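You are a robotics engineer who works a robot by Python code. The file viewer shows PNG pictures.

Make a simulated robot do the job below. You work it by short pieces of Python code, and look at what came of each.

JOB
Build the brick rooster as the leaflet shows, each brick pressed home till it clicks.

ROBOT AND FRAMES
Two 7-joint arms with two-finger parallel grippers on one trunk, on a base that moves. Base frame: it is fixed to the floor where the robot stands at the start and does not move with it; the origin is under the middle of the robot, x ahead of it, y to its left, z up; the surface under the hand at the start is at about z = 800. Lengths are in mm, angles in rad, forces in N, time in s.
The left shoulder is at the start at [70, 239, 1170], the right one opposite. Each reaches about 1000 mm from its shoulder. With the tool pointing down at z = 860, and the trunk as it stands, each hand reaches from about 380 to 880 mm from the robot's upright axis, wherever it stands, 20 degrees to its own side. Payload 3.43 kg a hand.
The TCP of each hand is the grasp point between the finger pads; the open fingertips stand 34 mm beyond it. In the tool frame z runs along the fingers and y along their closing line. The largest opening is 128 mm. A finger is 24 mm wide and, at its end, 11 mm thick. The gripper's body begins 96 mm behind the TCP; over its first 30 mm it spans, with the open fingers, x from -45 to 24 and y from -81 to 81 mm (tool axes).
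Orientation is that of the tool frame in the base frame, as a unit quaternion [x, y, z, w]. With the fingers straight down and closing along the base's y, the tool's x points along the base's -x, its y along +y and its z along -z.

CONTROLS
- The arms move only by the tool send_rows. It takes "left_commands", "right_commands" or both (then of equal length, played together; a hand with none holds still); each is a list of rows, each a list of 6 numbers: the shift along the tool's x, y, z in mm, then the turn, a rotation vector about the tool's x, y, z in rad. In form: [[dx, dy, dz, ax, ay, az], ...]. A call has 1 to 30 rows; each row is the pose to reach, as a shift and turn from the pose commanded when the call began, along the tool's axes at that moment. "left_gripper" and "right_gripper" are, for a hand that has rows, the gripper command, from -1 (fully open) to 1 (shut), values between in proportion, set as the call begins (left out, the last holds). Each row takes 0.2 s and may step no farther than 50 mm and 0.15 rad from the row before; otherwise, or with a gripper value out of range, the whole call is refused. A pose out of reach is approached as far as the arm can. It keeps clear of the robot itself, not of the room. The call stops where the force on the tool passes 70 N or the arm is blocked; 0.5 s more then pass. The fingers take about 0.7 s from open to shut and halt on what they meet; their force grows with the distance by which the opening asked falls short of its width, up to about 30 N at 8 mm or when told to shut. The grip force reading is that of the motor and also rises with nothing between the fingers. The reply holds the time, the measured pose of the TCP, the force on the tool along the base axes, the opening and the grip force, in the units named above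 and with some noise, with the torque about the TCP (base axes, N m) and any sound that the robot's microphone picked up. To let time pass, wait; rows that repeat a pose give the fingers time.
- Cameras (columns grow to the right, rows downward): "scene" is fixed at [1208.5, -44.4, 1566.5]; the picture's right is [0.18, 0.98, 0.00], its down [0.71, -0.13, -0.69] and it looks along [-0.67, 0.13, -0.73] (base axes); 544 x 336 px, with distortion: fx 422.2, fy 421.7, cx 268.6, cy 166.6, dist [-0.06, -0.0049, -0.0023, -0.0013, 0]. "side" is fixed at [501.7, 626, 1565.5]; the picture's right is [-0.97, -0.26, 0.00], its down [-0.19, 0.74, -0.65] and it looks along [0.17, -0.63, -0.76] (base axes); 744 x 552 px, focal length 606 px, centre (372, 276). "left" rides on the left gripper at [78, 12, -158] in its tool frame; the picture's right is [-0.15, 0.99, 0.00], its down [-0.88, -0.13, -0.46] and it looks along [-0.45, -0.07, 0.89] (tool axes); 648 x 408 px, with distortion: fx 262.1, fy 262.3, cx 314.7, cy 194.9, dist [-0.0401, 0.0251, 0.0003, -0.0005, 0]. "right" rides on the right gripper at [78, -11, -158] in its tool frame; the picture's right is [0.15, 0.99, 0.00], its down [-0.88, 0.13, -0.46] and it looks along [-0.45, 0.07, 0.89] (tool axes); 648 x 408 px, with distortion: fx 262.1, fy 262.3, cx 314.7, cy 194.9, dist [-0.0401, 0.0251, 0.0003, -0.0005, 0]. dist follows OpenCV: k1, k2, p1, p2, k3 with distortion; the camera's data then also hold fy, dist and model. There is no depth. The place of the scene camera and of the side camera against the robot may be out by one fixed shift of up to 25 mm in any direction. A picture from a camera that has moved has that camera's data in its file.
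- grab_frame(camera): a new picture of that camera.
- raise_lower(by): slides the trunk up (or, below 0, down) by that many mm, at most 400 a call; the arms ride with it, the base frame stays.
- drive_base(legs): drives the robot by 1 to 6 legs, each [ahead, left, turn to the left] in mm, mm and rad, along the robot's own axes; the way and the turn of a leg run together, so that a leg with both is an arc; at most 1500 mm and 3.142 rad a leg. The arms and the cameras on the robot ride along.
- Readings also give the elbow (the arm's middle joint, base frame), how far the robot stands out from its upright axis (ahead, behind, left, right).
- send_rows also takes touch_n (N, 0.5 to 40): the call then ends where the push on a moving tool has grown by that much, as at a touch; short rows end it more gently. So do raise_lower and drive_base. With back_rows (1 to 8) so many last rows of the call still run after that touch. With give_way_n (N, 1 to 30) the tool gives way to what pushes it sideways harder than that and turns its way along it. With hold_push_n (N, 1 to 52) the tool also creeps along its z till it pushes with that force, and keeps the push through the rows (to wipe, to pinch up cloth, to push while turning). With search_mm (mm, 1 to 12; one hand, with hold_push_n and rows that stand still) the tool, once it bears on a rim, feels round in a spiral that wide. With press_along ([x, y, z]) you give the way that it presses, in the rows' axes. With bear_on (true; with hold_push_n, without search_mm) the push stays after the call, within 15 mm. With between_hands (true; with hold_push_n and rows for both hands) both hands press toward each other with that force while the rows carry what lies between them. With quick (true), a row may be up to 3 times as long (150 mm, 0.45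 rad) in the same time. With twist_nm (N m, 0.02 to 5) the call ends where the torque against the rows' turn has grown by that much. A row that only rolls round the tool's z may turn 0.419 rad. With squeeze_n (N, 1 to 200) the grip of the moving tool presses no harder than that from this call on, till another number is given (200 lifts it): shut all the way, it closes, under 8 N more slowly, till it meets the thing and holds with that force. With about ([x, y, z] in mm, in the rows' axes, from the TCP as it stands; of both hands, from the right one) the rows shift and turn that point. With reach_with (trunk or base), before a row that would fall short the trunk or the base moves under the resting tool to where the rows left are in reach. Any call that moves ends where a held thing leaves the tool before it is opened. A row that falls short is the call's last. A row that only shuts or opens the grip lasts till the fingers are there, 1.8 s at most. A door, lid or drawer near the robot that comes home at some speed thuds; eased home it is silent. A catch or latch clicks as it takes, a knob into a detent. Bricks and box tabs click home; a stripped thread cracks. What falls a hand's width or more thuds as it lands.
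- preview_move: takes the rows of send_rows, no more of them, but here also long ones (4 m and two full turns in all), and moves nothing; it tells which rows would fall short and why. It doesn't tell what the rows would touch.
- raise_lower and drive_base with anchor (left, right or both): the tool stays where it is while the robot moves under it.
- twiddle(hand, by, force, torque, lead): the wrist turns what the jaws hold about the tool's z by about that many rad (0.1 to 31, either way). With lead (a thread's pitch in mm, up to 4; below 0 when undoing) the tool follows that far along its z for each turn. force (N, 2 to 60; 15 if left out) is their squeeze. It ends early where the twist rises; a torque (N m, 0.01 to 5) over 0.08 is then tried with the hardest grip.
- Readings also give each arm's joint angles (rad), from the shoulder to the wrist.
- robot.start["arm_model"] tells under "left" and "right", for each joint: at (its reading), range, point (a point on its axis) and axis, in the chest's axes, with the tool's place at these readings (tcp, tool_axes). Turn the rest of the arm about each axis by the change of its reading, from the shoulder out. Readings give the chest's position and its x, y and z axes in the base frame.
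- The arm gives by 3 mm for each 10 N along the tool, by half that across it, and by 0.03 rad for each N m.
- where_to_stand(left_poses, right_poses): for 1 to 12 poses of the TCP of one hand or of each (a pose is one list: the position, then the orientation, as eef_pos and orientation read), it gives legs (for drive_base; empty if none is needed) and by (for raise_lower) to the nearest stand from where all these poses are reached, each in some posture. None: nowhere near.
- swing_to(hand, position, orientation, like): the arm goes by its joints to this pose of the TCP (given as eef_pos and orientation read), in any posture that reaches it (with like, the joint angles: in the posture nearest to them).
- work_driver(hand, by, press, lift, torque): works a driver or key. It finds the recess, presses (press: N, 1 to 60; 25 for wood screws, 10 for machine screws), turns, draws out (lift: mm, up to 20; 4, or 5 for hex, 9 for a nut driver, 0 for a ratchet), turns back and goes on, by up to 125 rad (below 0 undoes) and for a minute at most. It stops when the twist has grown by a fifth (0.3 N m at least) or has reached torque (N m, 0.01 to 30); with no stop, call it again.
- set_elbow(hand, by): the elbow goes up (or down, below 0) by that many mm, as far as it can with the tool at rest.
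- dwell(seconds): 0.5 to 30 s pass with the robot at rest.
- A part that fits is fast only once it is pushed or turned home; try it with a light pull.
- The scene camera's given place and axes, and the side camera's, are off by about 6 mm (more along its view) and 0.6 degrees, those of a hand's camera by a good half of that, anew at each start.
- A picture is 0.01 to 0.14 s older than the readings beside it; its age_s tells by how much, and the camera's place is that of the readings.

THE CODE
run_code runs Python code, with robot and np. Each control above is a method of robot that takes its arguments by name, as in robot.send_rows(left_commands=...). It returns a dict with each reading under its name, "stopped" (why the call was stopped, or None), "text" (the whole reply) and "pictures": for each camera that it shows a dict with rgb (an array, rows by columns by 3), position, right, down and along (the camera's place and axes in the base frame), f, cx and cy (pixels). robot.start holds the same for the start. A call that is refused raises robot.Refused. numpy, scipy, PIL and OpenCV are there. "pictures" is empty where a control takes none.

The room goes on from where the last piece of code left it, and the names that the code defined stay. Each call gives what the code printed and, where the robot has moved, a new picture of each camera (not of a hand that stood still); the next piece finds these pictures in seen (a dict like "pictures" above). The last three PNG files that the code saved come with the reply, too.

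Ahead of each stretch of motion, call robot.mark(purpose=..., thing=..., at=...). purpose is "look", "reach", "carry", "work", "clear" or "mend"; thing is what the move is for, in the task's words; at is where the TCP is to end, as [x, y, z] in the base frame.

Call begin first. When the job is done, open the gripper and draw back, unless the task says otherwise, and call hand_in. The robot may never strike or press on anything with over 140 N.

Request:
begin()

```text
The code runs in /workdir/runs/start0.
clock: 0.0
left_eef_pos: [575.5, 276.1, 1059.8]
left_orientation: [0.0, 1.0, -0.001, 0.0]
left_ft_force: [-0.2, 0.1, -0.8]
left_wrist_torque: [0.02, 0.0, 0.0]
left_grip_width: 128.1
left_gripper_force: 0.1
left_joint angles: [1.489, 0.798, -1.087, 1.85, -1.51, 1.993, -2.089]
left_elbow: [390.6, 525.0, 1160.3]
right_eef_pos: [492.6, -175.9, 1142.7]
right_orientation: [-0.001, 1.0, 0.0, -0.001]
right_ft_force: [-0.1, -0.2, -0.4]
right_wrist_torque: [-0.01, 0.02, 0.02]
right_grip_width: 128.0
right_gripper_force: 0.0
right_joint angles: [1.691, 0.642, -1.1, 2.014, -1.227, 2.009, -1.67]
right_elbow: [423.5, -473.3, 1230.3]
trunk travel left (down, up): [-650.0, 290.0]
robot x, y, heading: [-0.6, -0.4, -0.0]
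stands out: [631.0, 299.0, 610.0, 553.0]
chest position: [3.7, -0.4, 1168.0]
chest axes: [[1.0, 0.0, -0.0042], [0.0, 1.0, -0.0003], [0.0042, 0.0003, 1.0]]
at 0 s; pictures: scene, right, left, side
```

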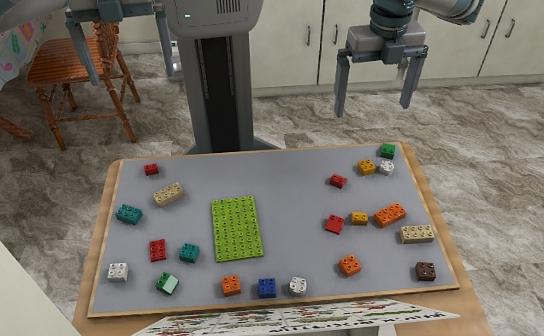

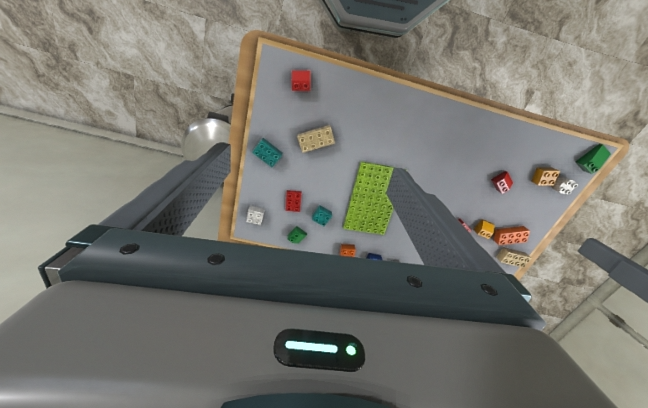

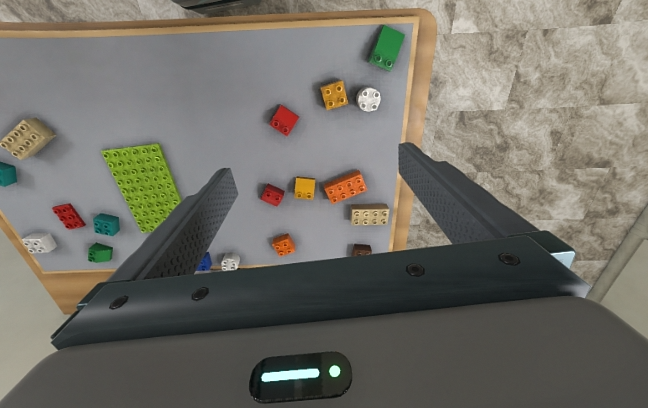

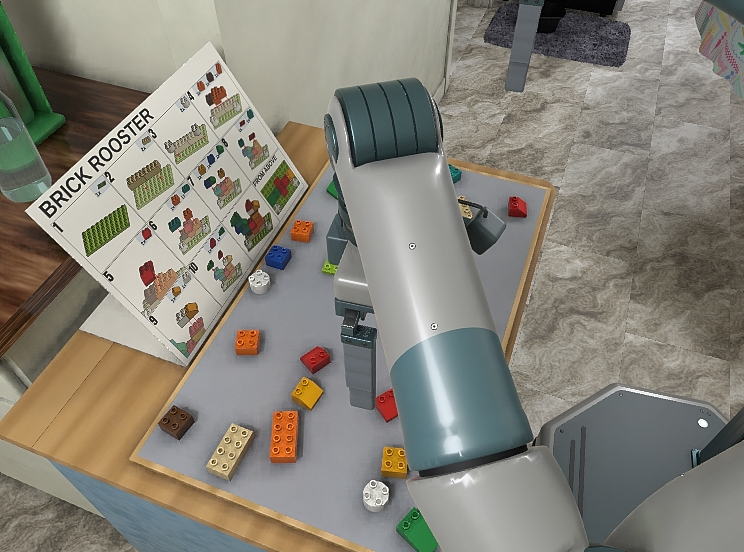

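```python
import numpy as np, cv2
from PIL import Image
print(robot.start.keys())
P=robot.start['pictures']
for k,v in P.items():
    print(k,{a:(b if a!='rgb' else b.shape) for a,b in v.items()})
def up(img,box,s,name):
    x0,y0,x1,y1=box
    im=Image.fromarray(img[y0:y1,x0:x1]).resize(((x1-x0)*s,(y1-y0)*s),Image.LANCZOS); im.save(name)
up(P['side']['rgb'],(10,30,330,380),4,'a.png')
up(P['scene']['rgb'],(70,120,480,336),4,'b.png')
print(robot.start['arm_model'])
```

```text
dict_keys(['stopped', 'text', 'clock', 'left_eef_pos', 'left_orientation', 'left_ft_force', 'left_wrist_torque', 'left_grip_width', 'left_gripper_force', 'left_joint angles', 'left_elbow', 'right_eef_pos', 'right_orientation', 'right_ft_force', 'right_wrist_torque', 'right_grip_width', 'right_gripper_force', 'right_joint angles', 'right_elbow', 'trunk travel left (down, up)', 'robot x, y, heading', 'stands out', 'chest position', 'chest axes', 'pictures', 'arm_model'])
scene {'position': array([1208.5,  -44.4, 1566.5]), 'right': array([0.1846, 0.9828, 0.    ]), 'down': array([ 0.7147, -0.1342, -0.6864]), 'along': array([-0.6746,  0.1267, -0.7272]), 'f': 422.2, 'cx': 268.6, 'cy': 166.6, 'fy': 421.7, 'dist': array([-0.06  , -0.0049, -0.0023, -0.0013,  0.    ]), 'model': 'radial', 'age_s': 0.042, 'rgb': (336, 544, 3)}
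right {'position': array([ 413.8, -187.5, 1302.5]), 'right': array([-1.464e-01,  9.892e-01, -2.000e-04]), 'down': array([0.8814, 0.1305, 0.4539]), 'along': array([ 0.4491,  0.0663, -0.891 ]), 'f': 262.1, 'cx': 314.7, 'cy': 194.9, 'fy': 262.3, 'dist': array([-0.0401,  0.0251,  0.0003, -0.0005,  0.    ]), 'model': 'radial', 'age_s': 0.025, 'rgb': (408, 648, 3)}
left {'position': array([ 498.6,  285.4, 1218.9]), 'right': array([0.1451, 0.9894, 0.0011]), 'down': array([ 0.8811, -0.1296,  0.4549]), 'along': array([ 0.4502, -0.0651, -0.8905]), 'f': 262.1, 'cx': 314.7, 'cy': 194.9, 'fy': 262.3, 'dist': array([-0.0401,  0.0251,  0.0003, -0.0005,  0.    ]), 'model': 'radial', 'age_s': 0.028, 'rgb': (408, 648, 3)}
side {'position': array([ 501.7,  626. , 1565.5]), 'right': array([-0.9668, -0.2556,  0.    ]), 'down': array([-0.1945,  0.7354, -0.6492]), 'along': array([ 0.166 , -0.6276, -0.7606]), 'f': 606.0, 'cx': 372.0, 'cy': 276.0, 'age_s': 0.031, 'rgb': (552, 744, 3)}
{'left': {'at': [1.48894, 0.79692, -1.08804, 1.84987, -1.50988, 1.99264, -2.08968], 'range': [[-1.15192, 2.96706], [-0.40143, 2.56563], [-2.56563, 2.56563], [0.03491, 2.51327], [-2.86234, 2.86234], [-2.00713, 2.00713], [-3.00197, 3.00197]], 'point': [[65.1, 162.9, 0.7], [65.1, 239.0, 0.7], [154.7, 331.0, -6.2], [385.4, 525.2, -8.9], [461.7, 456.7, 37.5], [564.7, 275.4, 131.9], [565.1, 275.4, 76.9]], 'axis': [[0.0, -1.0, -0.0003], [0.0776, -0.0003, 0.997], [-0.6969, -0.7152, 0.054], [0.2622, -0.3242, -0.9089], [-0.4497, 0.7923, -0.4123], [0.8682, 0.4962, 0.0065], [-0.0072, -0.0005, 1.0]], 'slides': [False, False, False, False, False, False, False], 'tcp': [566.4, 275.5, -104.1], 'tool_axes': [[-1.0, -0.0003, -0.0072], [-0.0004, 1.0, 0.0005], [0.0072, 0.0005, -1.0]]}, 'right': {'at': [1.69175, 0.64193, -1.09868, 2.01341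, -1.22679, 2.00905, -1.66976], 'range': [[-1.15192, 2.96706], [-0.40143, 2.56563], [-2.56563, 2.56563], [0.03491, 2.51327], [-2.86234, 2.86234], [-2.00713, 2.00713], [-3.00197, 3.00197]], 'point': [[65.1, -163.7, 0.6], [65.1, -239.8, 0.6], [167.2, -316.8, 13.4], [420.9, -473.1, 60.2], [460.3, -383.7, 116.2], [480.1, -177.5, 213.6], [480.5, -177.5, 158.6]], 'axis': [[0.0, -1.0, -0.0003], [0.1249, 0.0003, -0.9922], [0.7947, -0.5988, 0.0998], [-0.3814, -0.3645, 0.8495], [0.0863, 0.9009, 0.4253], [-0.9951, 0.0988, -0.0073], [0.0073, 0.0003, -1.0]], 'slides': [False, False, False, False, False, False, False], 'tcp': [481.8, -177.4, -22.4], 'tool_axes': [[-1.0, 0.0, -0.0073], [0.0, 1.0, 0.0003], [0.0073, 0.0003, -1.0]]}}
at 0 s; pictures: a.png, b.png
```

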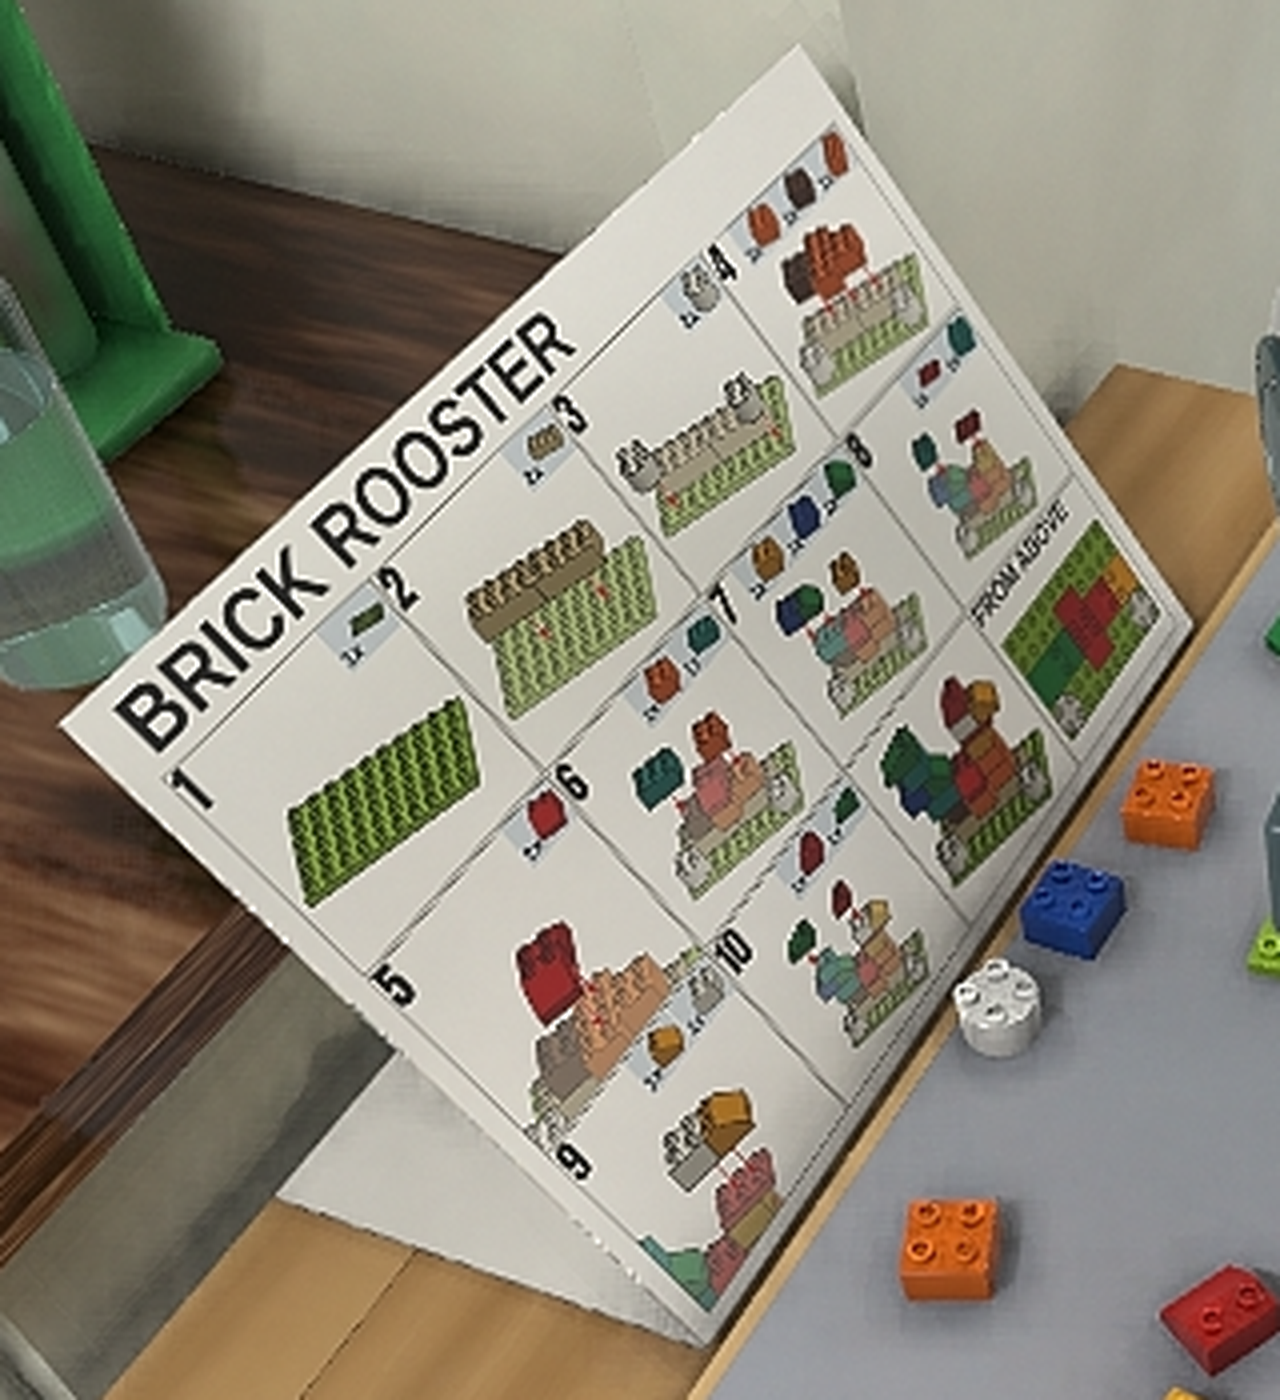

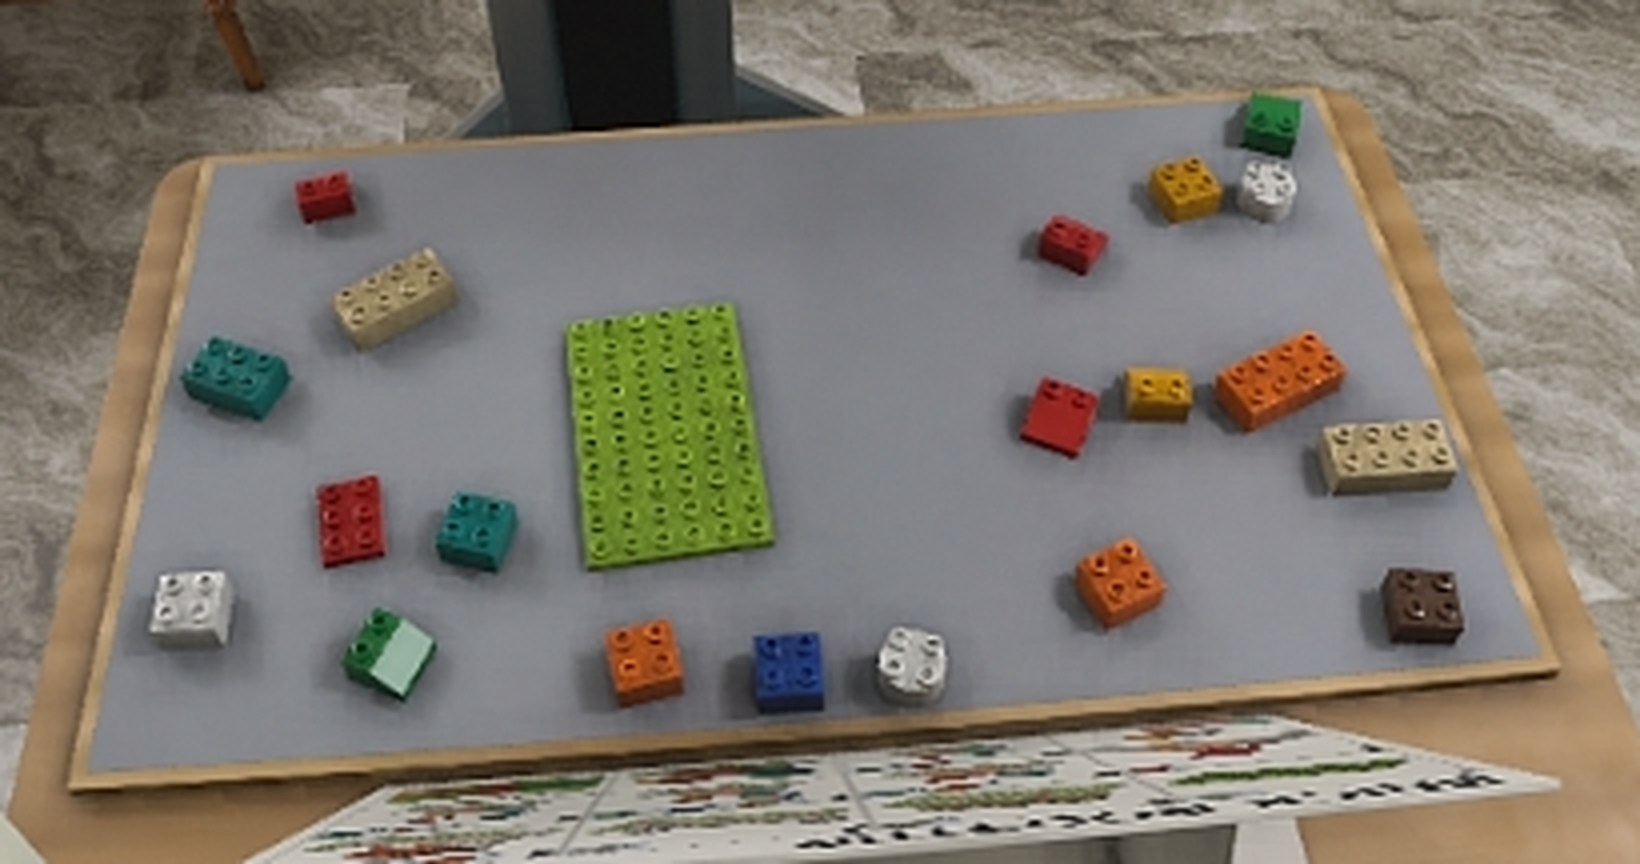

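```python
from scipy.spatial.transform import Rotation as Rot
def Kd(c):
    K=np.array([[c['f'],0,c['cx']],[0,c.get('fy',c['f']),c['cy']],[0,0,1.]])
    return K,np.array(c.get('dist',np.zeros(5)),float)
def Rc(c):
    M=np.array([c['right'],c['down'],c['along']],float)
    u,s,vt=np.linalg.svd(M); return u@vt
def ray(c,uv):
    K,d=Kd(c); uv=np.array(uv,float).reshape(-1,1,2)
    n=cv2.undistortPointsIter(uv,K,d,None,None,(3,50,1e-9)).reshape(-1,2)
    v=np.c_[n,np.ones(len(n))]@Rc(c); return v/np.linalg.norm(v,axis=1,keepdims=True)
def onz(c,uv,z):
    v=ray(c,uv); p=np.array(c['position'],float); return p+v*((z-p[2])/v[:,2])[:,None]
def proj(c,X):
    K,d=Kd(c); X=np.array(X,float).reshape(-1,3)
    Y=(X-c['position'])@Rc(c).T
    x=Y[:,0]/Y[:,2]; y=Y[:,1]/Y[:,2]; r2=x*x+y*y
    k=1+d[0]*r2+d[1]*r2*r2+d[4]*r2**3
    xd=x*k+2*d[2]*x*y+d[3]*(r2+2*x*x); yd=y*k+d[2]*(r2+2*y*y)+2*d[3]*x*y
    return np.c_[K[0,0]*xd+K[0,2],K[1,1]*yd+K[1,2]]
def tri(obs):
    A=np.zeros((3,3));b=np.zeros(3);L=[]
    for c,uv in obs:
        v=ray(c,uv)[0];M=np.eye(3)-np.outer(v,v);A+=M;b+=M@c['position'];L.append((M,c['position']))
    X=np.linalg.solve(A,b); return X,[float(np.linalg.norm(M@(X-p))) for M,p in L]
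def avg(cam,n=8):
    ims=[]
    for i in range(n):
        r=robot.grab_frame(camera=cam); c=r['pictures'][cam]; ims.append(c['rgb'].astype(np.float32))
    c=dict(c); c['rgb']=np.clip(np.mean(ims,0)+.5,0,255).astype(np.uint8); c['sd']=np.std(ims,0).mean(); return c
def rect(c,O,U,V,w,h,s):
    jj,ii=np.meshgrid(np.arange(int(w*s)),np.arange(int(h*s)))
    X=O+np.outer(jj.ravel()/s,U)+np.outer(ii.ravel()/s,V)
    uv=proj(c,X).reshape(ii.shape+(2,)).astype(np.float32)
    return cv2.remap(c['rgb'],uv[...,0],uv[...,1],cv2.INTER_CUBIC)
S0={k:avg(k,8) for k in ['side','scene','left','right']}
print({k:v['sd'] for k,v in S0.items()})
src=np.float32([[10+60/4,30+722/4],[10+800/4,30+44/4],[10+1195/4,30+628/4],[10+708/4,30+1345/4]])-0.5+0.125
H=cv2.getPerspectiveTransform(src,np.float32([[0,0],[1600,0],[1600,1130],[0,1130]]))
Image.fromarray(cv2.warpPerspective(S0['side']['rgb'],H,(1600,1130),flags=cv2.INTER_CUBIC)).save('a.png')
print(tri([(S0['side'],src[0]),(S0['scene'],(70+1560/4,120+782/4))]))
print(onz(S0['side'],src[2:],800))
for cam,pts in [('scene',[(70+568/4,120+322/4),(70+735/4,120+302/4),(70+775/4,120+540/4),(70+586/4,120+565/4)]),('left',[(103,151),(159,144)]),('right',[(360,162),(343,230)])]:
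    print(cam,onz(S0[cam],pts,805))
# top view
tv=[rect(S0[k],np.array([900,450,815.]),np.array([0,-1,0.]),np.array([-1,0,0.]),850,560,1.6) for k in ['scene','left']]
Image.fromarray(np.vstack(tv)).save('b.png')
```

```text
{'side': np.float32(0.70591915), 'scene': np.float32(0.6909045), 'left': np.float32(3.7219377), 'right': np.float32(2.1298153)}
(array([1038.13890448,  224.95353232, 1069.32078276]), [4.0118065978400965, 4.011806597839785])
[[ 842.65813665 -190.54179452  800.        ]
 [ 888.38460877  232.62643811  800.        ]]
scene [[583.92430016 -59.99702503 805.        ]
 [586.84899904  37.1518378  805.        ]
 [748.73839562  31.76037864 805.        ]
 [745.61521486 -66.28509596 805.        ]]
left [[576.10294609 -79.47236549 805.        ]
 [578.79967113  17.76790025 805.        ]]
right [[578.00190938 -71.41710265 805.        ]
 [744.17459932 -73.20996942 805.        ]]
at 0 s; pictures: a.png, b.png
```

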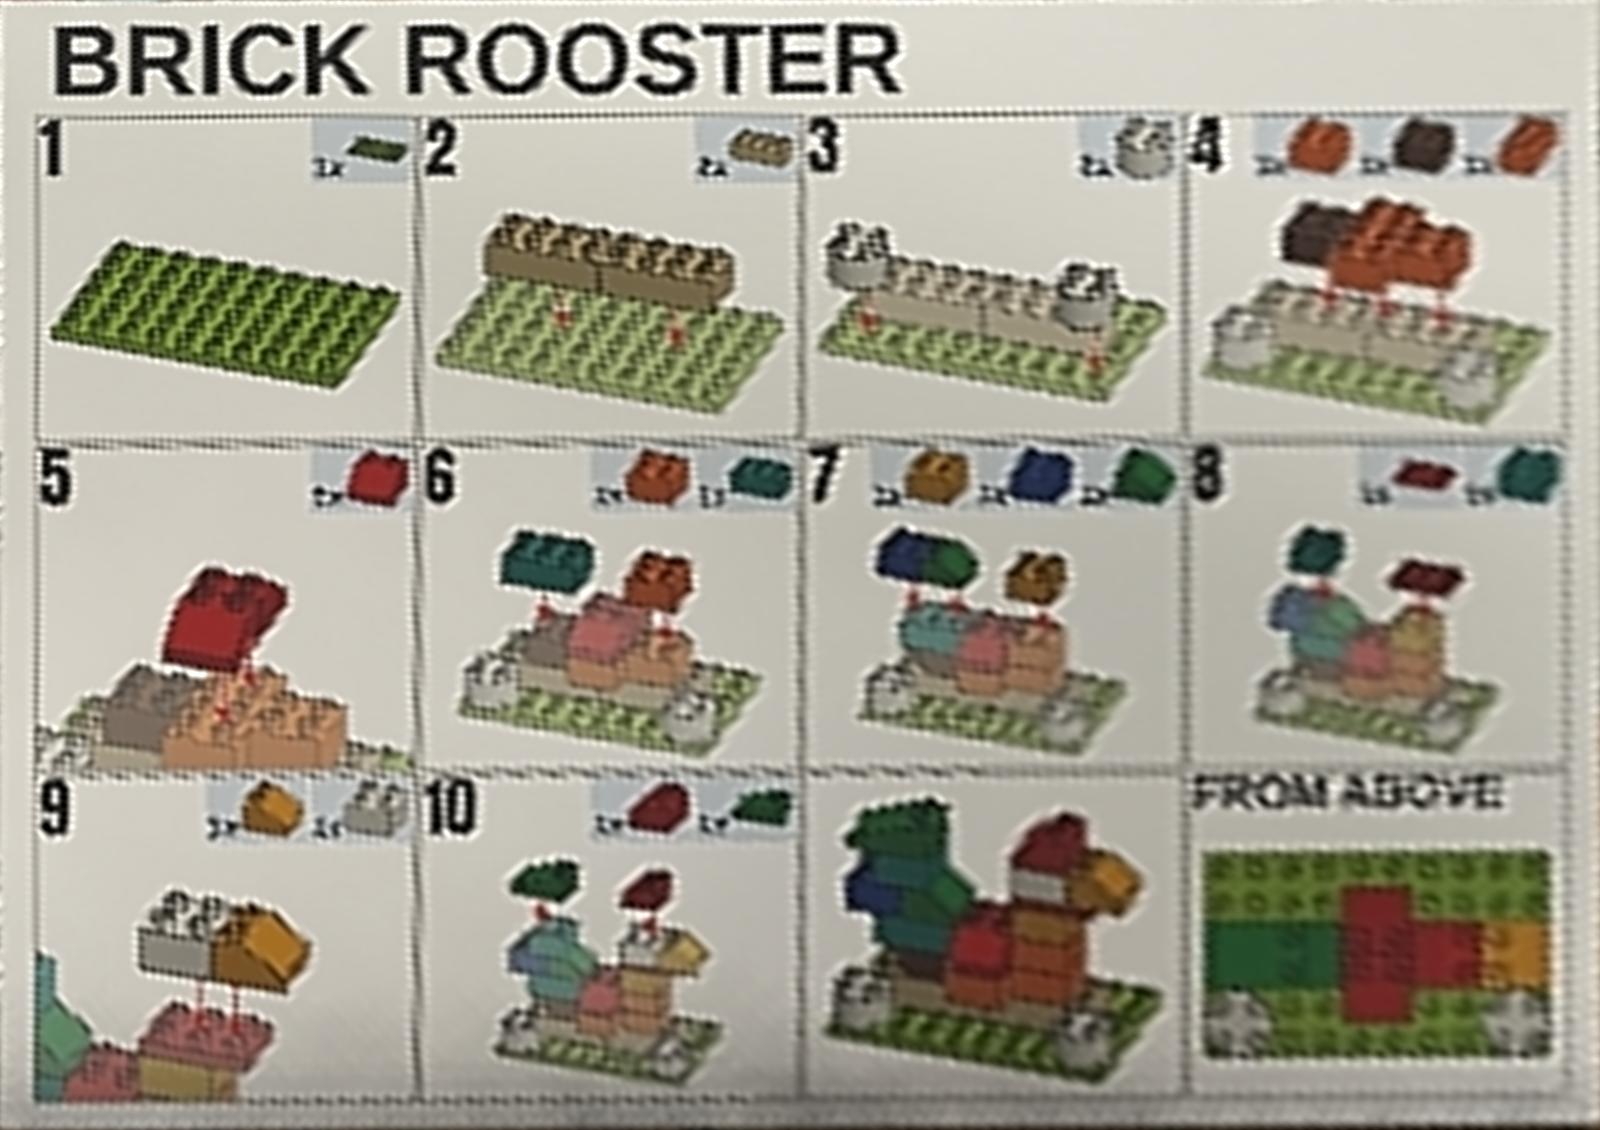

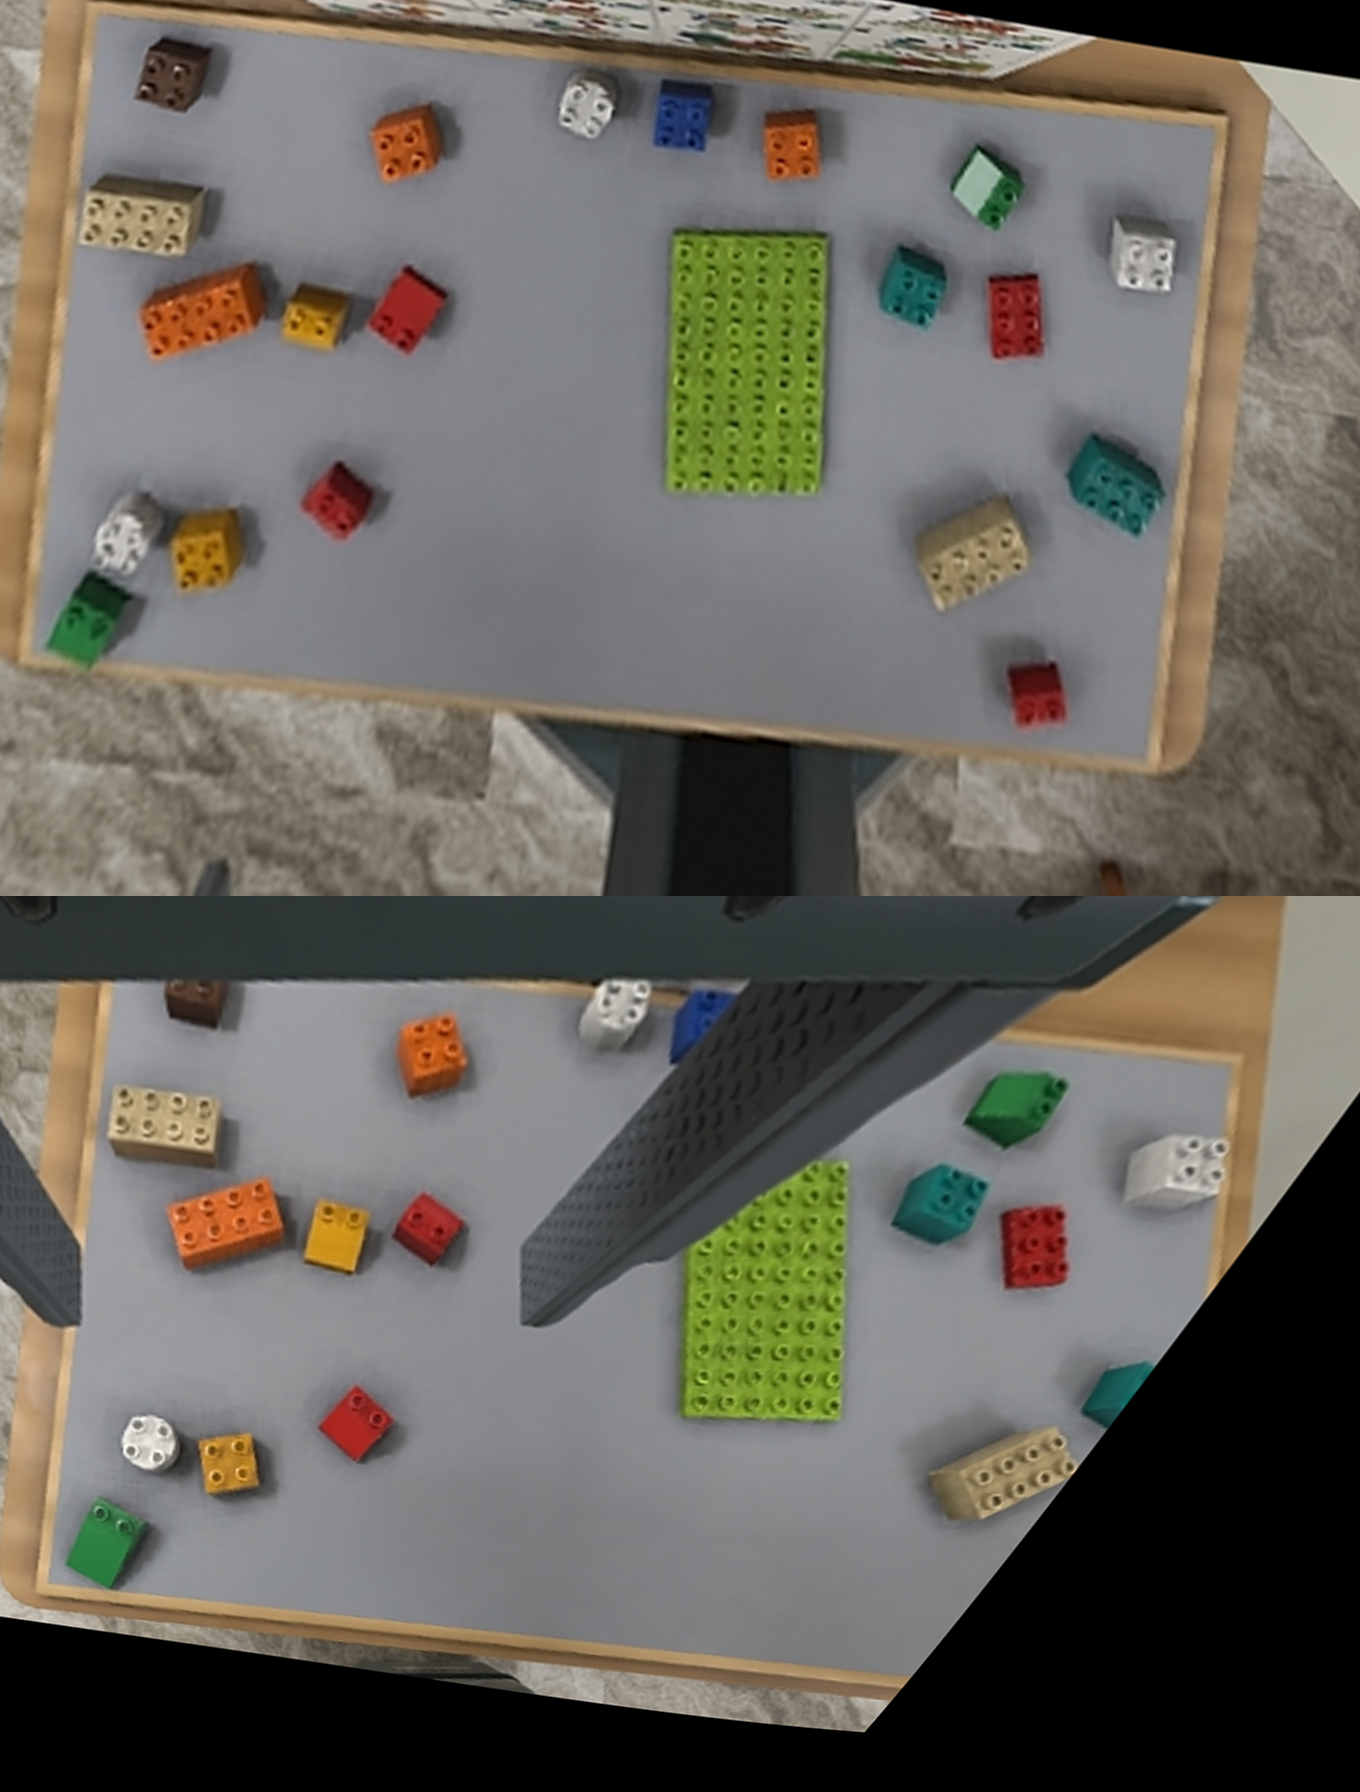

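```python
LF=cv2.warpPerspective(S0['side']['rgb'],H,(1600,1130),flags=cv2.INTER_CUBIC)
LFs=cv2.GaussianBlur(LF,(0,0),1.8)
g=lambda im:(255*np.clip(im/215.,0,1)**0.75).astype(np.uint8)
up(g(LFs),(800,760,1600,1110),2,'a.png')
up(g(LFs),(420,440,1600,780),2,'b.png')
up(g(LFs),(420,110,1600,440),2,'c.png')
```

```text
at 0 s; pictures: a.png
```

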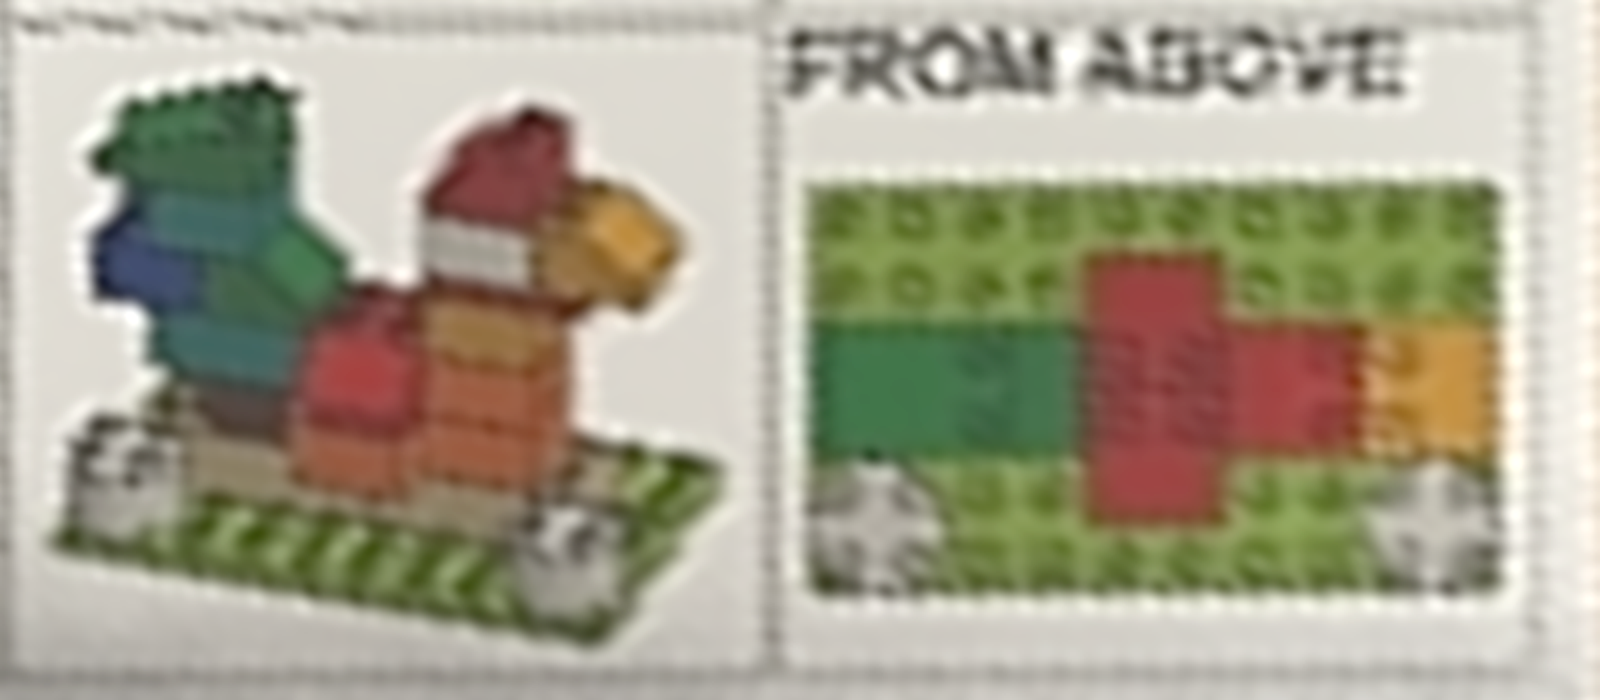

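View /workdir/runs/start0/b.png

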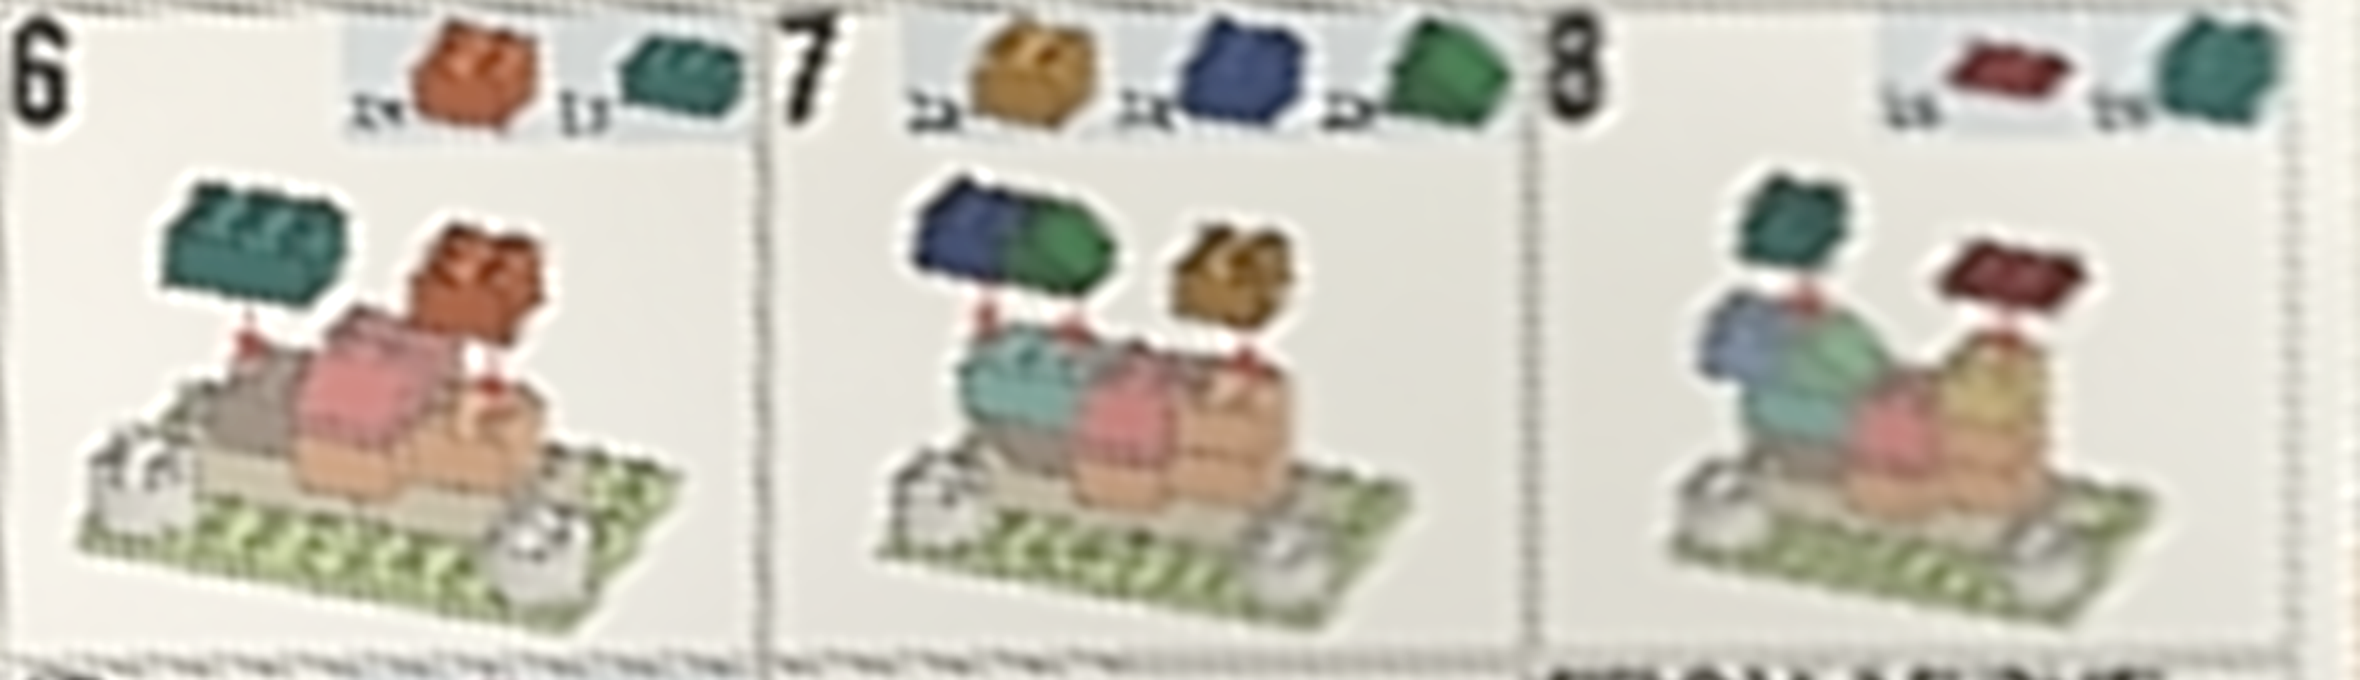

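View /workdir/runs/start0/c.png

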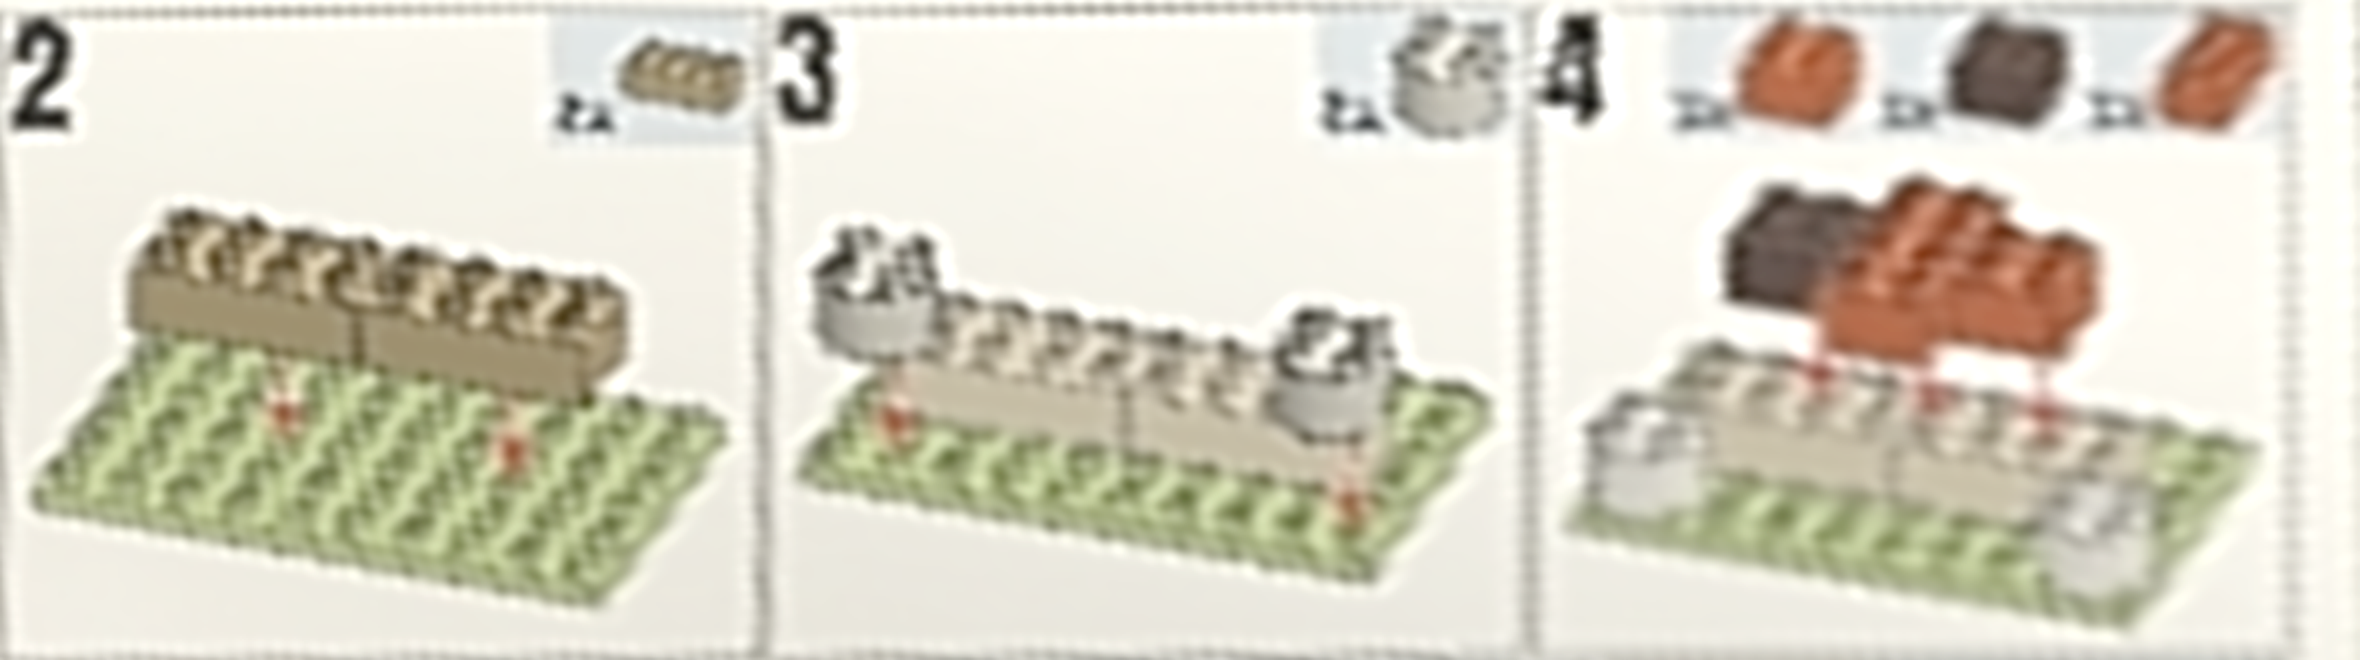

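```python
PIT=16.;BH=19.2;SH=4.5;SR=4.7;SI=3.2;LIP=4.0
# part types: (nx,ny,h,kind). local frame: centre of the underside; slopes fall toward +x, studs on the -x row
TY={'2x2':(2,2,BH,'b'),'2x3':(3,2,BH,'b'),'2x4':(4,2,BH,'b'),'p2x3':(3,2,9.6,'b'),'s2':(2,2,BH,'s'),'s3':(3,2,BH,'s'),'rd':(2,2,BH,'r'),'base':(10,6,4.8,'b')}
def studs(t):
    nx,ny,h,k=TY[t]
    return np.array([[(i-(nx-1)/2)*PIT,(j-(ny-1)/2)*PIT] for i in range(1 if k=='s' else nx) for j in range(ny)])
def planes(t):
    nx,ny,h,k=TY[t];a=nx*PIT/2-.1;b=ny*PIT/2-.1
    Pl=[((0,0,1),h),((0,0,-1),0)]
    if k=='r': Pl+=[((np.cos(q),np.sin(q),0),a) for q in np.arange(24)*np.pi/12]
    else: Pl+=[((1,0,0),a),((-1,0,0),a),((0,1,0),b),((0,-1,0),b)]
    if k=='s':
        x0=-a+PIT-.1;n=np.array([h-LIP,0,a-x0]);n/=np.linalg.norm(n);Pl.append((tuple(n),n@[x0,0,h]))
    return np.array([p[0] for p in Pl],float),np.array([p[1] for p in Pl],float)
def hit_convex(o,d,N,D):
    den=d@N.T;num=D-o@N.T
    with np.errstate(divide='ignore',invalid='ignore'): tt=num/np.where(np.abs(den)<1e-12,1e-12,den)
    tin=np.where(den<0,tt,-1e9);tout=np.where(den>=0,tt,1e9)
    i=tin.argmax(1);t0=tin.max(1);ok=t0<tout.min(1)
    return np.where(ok,t0,1e9),N[i]
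def hit_part(o,d,t):
    N,D=planes(t);tb,nb=hit_convex(o,d,N,D);h=TY[t][2];cls=np.zeros(len(tb),int)
    A=d[:,0]**2+d[:,1]**2+1e-12
    tt=(h+SH-o[:,2])/d[:,2];tl=(h-o[:,2])/d[:,2]
    for s in studs(t):
        ox=o[:,:2]-s;B=(ox*d[:,:2]).sum(1);C=(ox**2).sum(1)
        disc=B*B-A*(C-SR*SR);m=np.where(disc>0)[0]
        if not len(m):continue
        sq=np.sqrt(disc[m]);t0=(-B[m]-sq)/A[m];t1=(-B[m]+sq)/A[m]
        te=np.maximum(t0,tt[m]);ok=(te<np.minimum(t1,tl[m]))&(te<tb[m]);m=m[ok];te=te[ok];top=(tt[m]>=t0[ok])
        q=(ox[m]+d[m,:2]*te[:,None]);r=np.linalg.norm(q,axis=1)
        n=np.where(top[:,None],[0,0,1.],np.c_[q/SR,np.zeros(len(q))])
        tb[m]=te;nb[m]=n;cls[m]=np.where(top,np.where(r<SI,3,1),2)
    return tb,nb,cls
def T4(x,y,z,yaw):
    T=np.eye(4);T[:3,:3]=Rot.from_euler('z',yaw).as_matrix();T[:3,3]=[x,y,z];return T
def cast(o,d,parts):
    o=np.broadcast_to(o,d.shape);tb=np.full(len(d),1e9);nb=np.zeros(d.shape);idx=np.full(len(d),-1);cl=np.zeros(len(d),int)
    for i,(t,T) in enumerate(parts):
        R=T[:3,:3];ol=(o-T[:3,3])@R;dl=d@R
        nx,ny,h,k=TY[t];rad=np.linalg.norm([nx*8,ny*8,h/2+5]);oc=ol-[0,0,h/2]
        m=np.where((oc**2).sum(1)-((oc*dl).sum(1))**2<rad*rad)[0]
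        if not len(m):continue
        t1,n1,c1=hit_part(ol[m],dl[m],t);b=t1<tb[m];m=m[b]
        tb[m]=t1[b];nb[m]=n1[b]@R.T;idx[m]=i;cl[m]=c1[b]
    return tb,nb,idx,cl
COL=dict(lime=(130,180,50),tan=(200,175,120),white=(235,235,230),orange=(220,110,40),brown=(90,60,50),red=(190,35,45),teal=(20,130,130),yellow=(225,160,30),blue=(40,70,170),green=(40,140,60))
# name: type, colour, centre u, centre v, level, yaw, step
MODEL={'tanA':('2x4','tan',3,3,0,0,2),'tanB':('2x4','tan',7,3,0,0,2),'rdA':('rd','white',1,1,0,0,3),'rdB':('rd','white',9,1,0,0,3),
'or24':('2x4','orange',5,3,1,np.pi/2,4),'brown':('2x2','brown',3,3,1,0,4),'orA':('2x2','orange',7,3,1,0,4),
'wingF':('s2','red',5,2,2,-np.pi/2,5),'wingB':('s2','red',5,4,2,np.pi/2,5),
'teal3':('2x3','teal',2.5,3,2,0,6),'orB':('2x2','orange',7,3,2,0,6),
'blue':('2x2','blue',1,3,3,0,7),'gs2':('s2','green',3,3,3,0,7),'yel':('2x2','yellow',7,3,3,0,7),
'teal2':('2x2','teal',2,3,4,0,8),'rplate':('p2x3','red',7.5,3,4,0,8),
'white':('2x2','white',7,3,4.5,0,9),'beak':('s2','yellow',9,3,4.5,0,9),
'comb':('s2','red',7,3,5.5,np.pi,10),'gs3':('s3','green',1.5,3,5,np.pi,10)}
def Tm(n):
    t,c,u,v,l,y,s=MODEL[n];return T4((u-5)*PIT,(v-3)*PIT,TY['base'][2]+l*BH,y)
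from scipy.optimize import least_squares,minimize
def oaxes(az,el):
    f=np.array([-np.sin(az)*np.cos(el),np.cos(az)*np.cos(el),-np.sin(el)]);r=np.array([np.cos(az),np.sin(az),0]);return r,np.cross(f,r),f
def panel(box,corn,step,lift,fix=None):
    X=np.array([[-80,-48,0],[80,-48,0],[80,48,4.8]])
    def res(p):
        r,dn,f=oaxes(p[0],p[1]);return (np.c_[X@r,X@dn]*p[2]+p[3:5]-corn).ravel()
    p=least_squares(res,[.4,.5,1.7,box[0]+200,box[1]+200]).x;print(p,res(p).round(1))
    r,dn,f=oaxes(p[0],p[1]);jj,ii=np.meshgrid(np.arange(box[0],box[2],.5),np.arange(box[1],box[3],.5))
    o=np.outer((jj.ravel()-p[3])/p[2],r)+np.outer((ii.ravel()-p[4])/p[2],dn)-f*500
    names=[n for n in MODEL if MODEL[n][6]<=step];parts=[('base',np.eye(4))]+[(MODEL[n][0],T4(0,0,lift*(MODEL[n][6]==step),0)@Tm(n)) for n in names]
    tb,nb,idx,cl=cast(o,np.tile(f,(len(o),1)),parts)
    idm=idx.reshape(ii.shape);e=(idm!=np.roll(idm,1,0))|(idm!=np.roll(idm,1,1))
    im=cv2.resize(g(LFs)[box[1]:box[3],box[0]:box[2]],None,fx=2,fy=2,interpolation=cv2.INTER_CUBIC);im[e]=(0,0,255)
    cols=np.array([COL['lime']]+[COL[MODEL[n][1]] for n in names]+[(255,255,255)])
    sh=np.where(idx<0,1,.6+.4*np.clip(nb@[.3,-.4,.85],0,1))*np.where(cl==3,.6,1)
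    return np.hstack([im,(cols[idx]*sh[:,None]).reshape(ii.shape+(3,)).astype(np.uint8)])
A=panel((800,770,1190,1110),np.array([[825,1035],[1103,1083],[1162,992]]),11,0)
B=panel((420,440,810,780),np.array([[459,716],[706,757],[762,677]]),6,36)
Image.fromarray(np.vstack([A,B])).save('a.png')
```

```text
[3.36127545e-01 5.21766022e-01 1.84326376e+00 9.93324521e+02
 1.01726625e+03] [-0.1 -0.3  0.4  0.1 -0.3  0.2]
[3.42163262e-01 5.08732391e-01 1.65111127e+00 6.09719897e+02
 6.99656949e+02] [-0.3 -1.6  1.6  0.6 -1.3  1. ]
at 0 s; pictures: a.png
```

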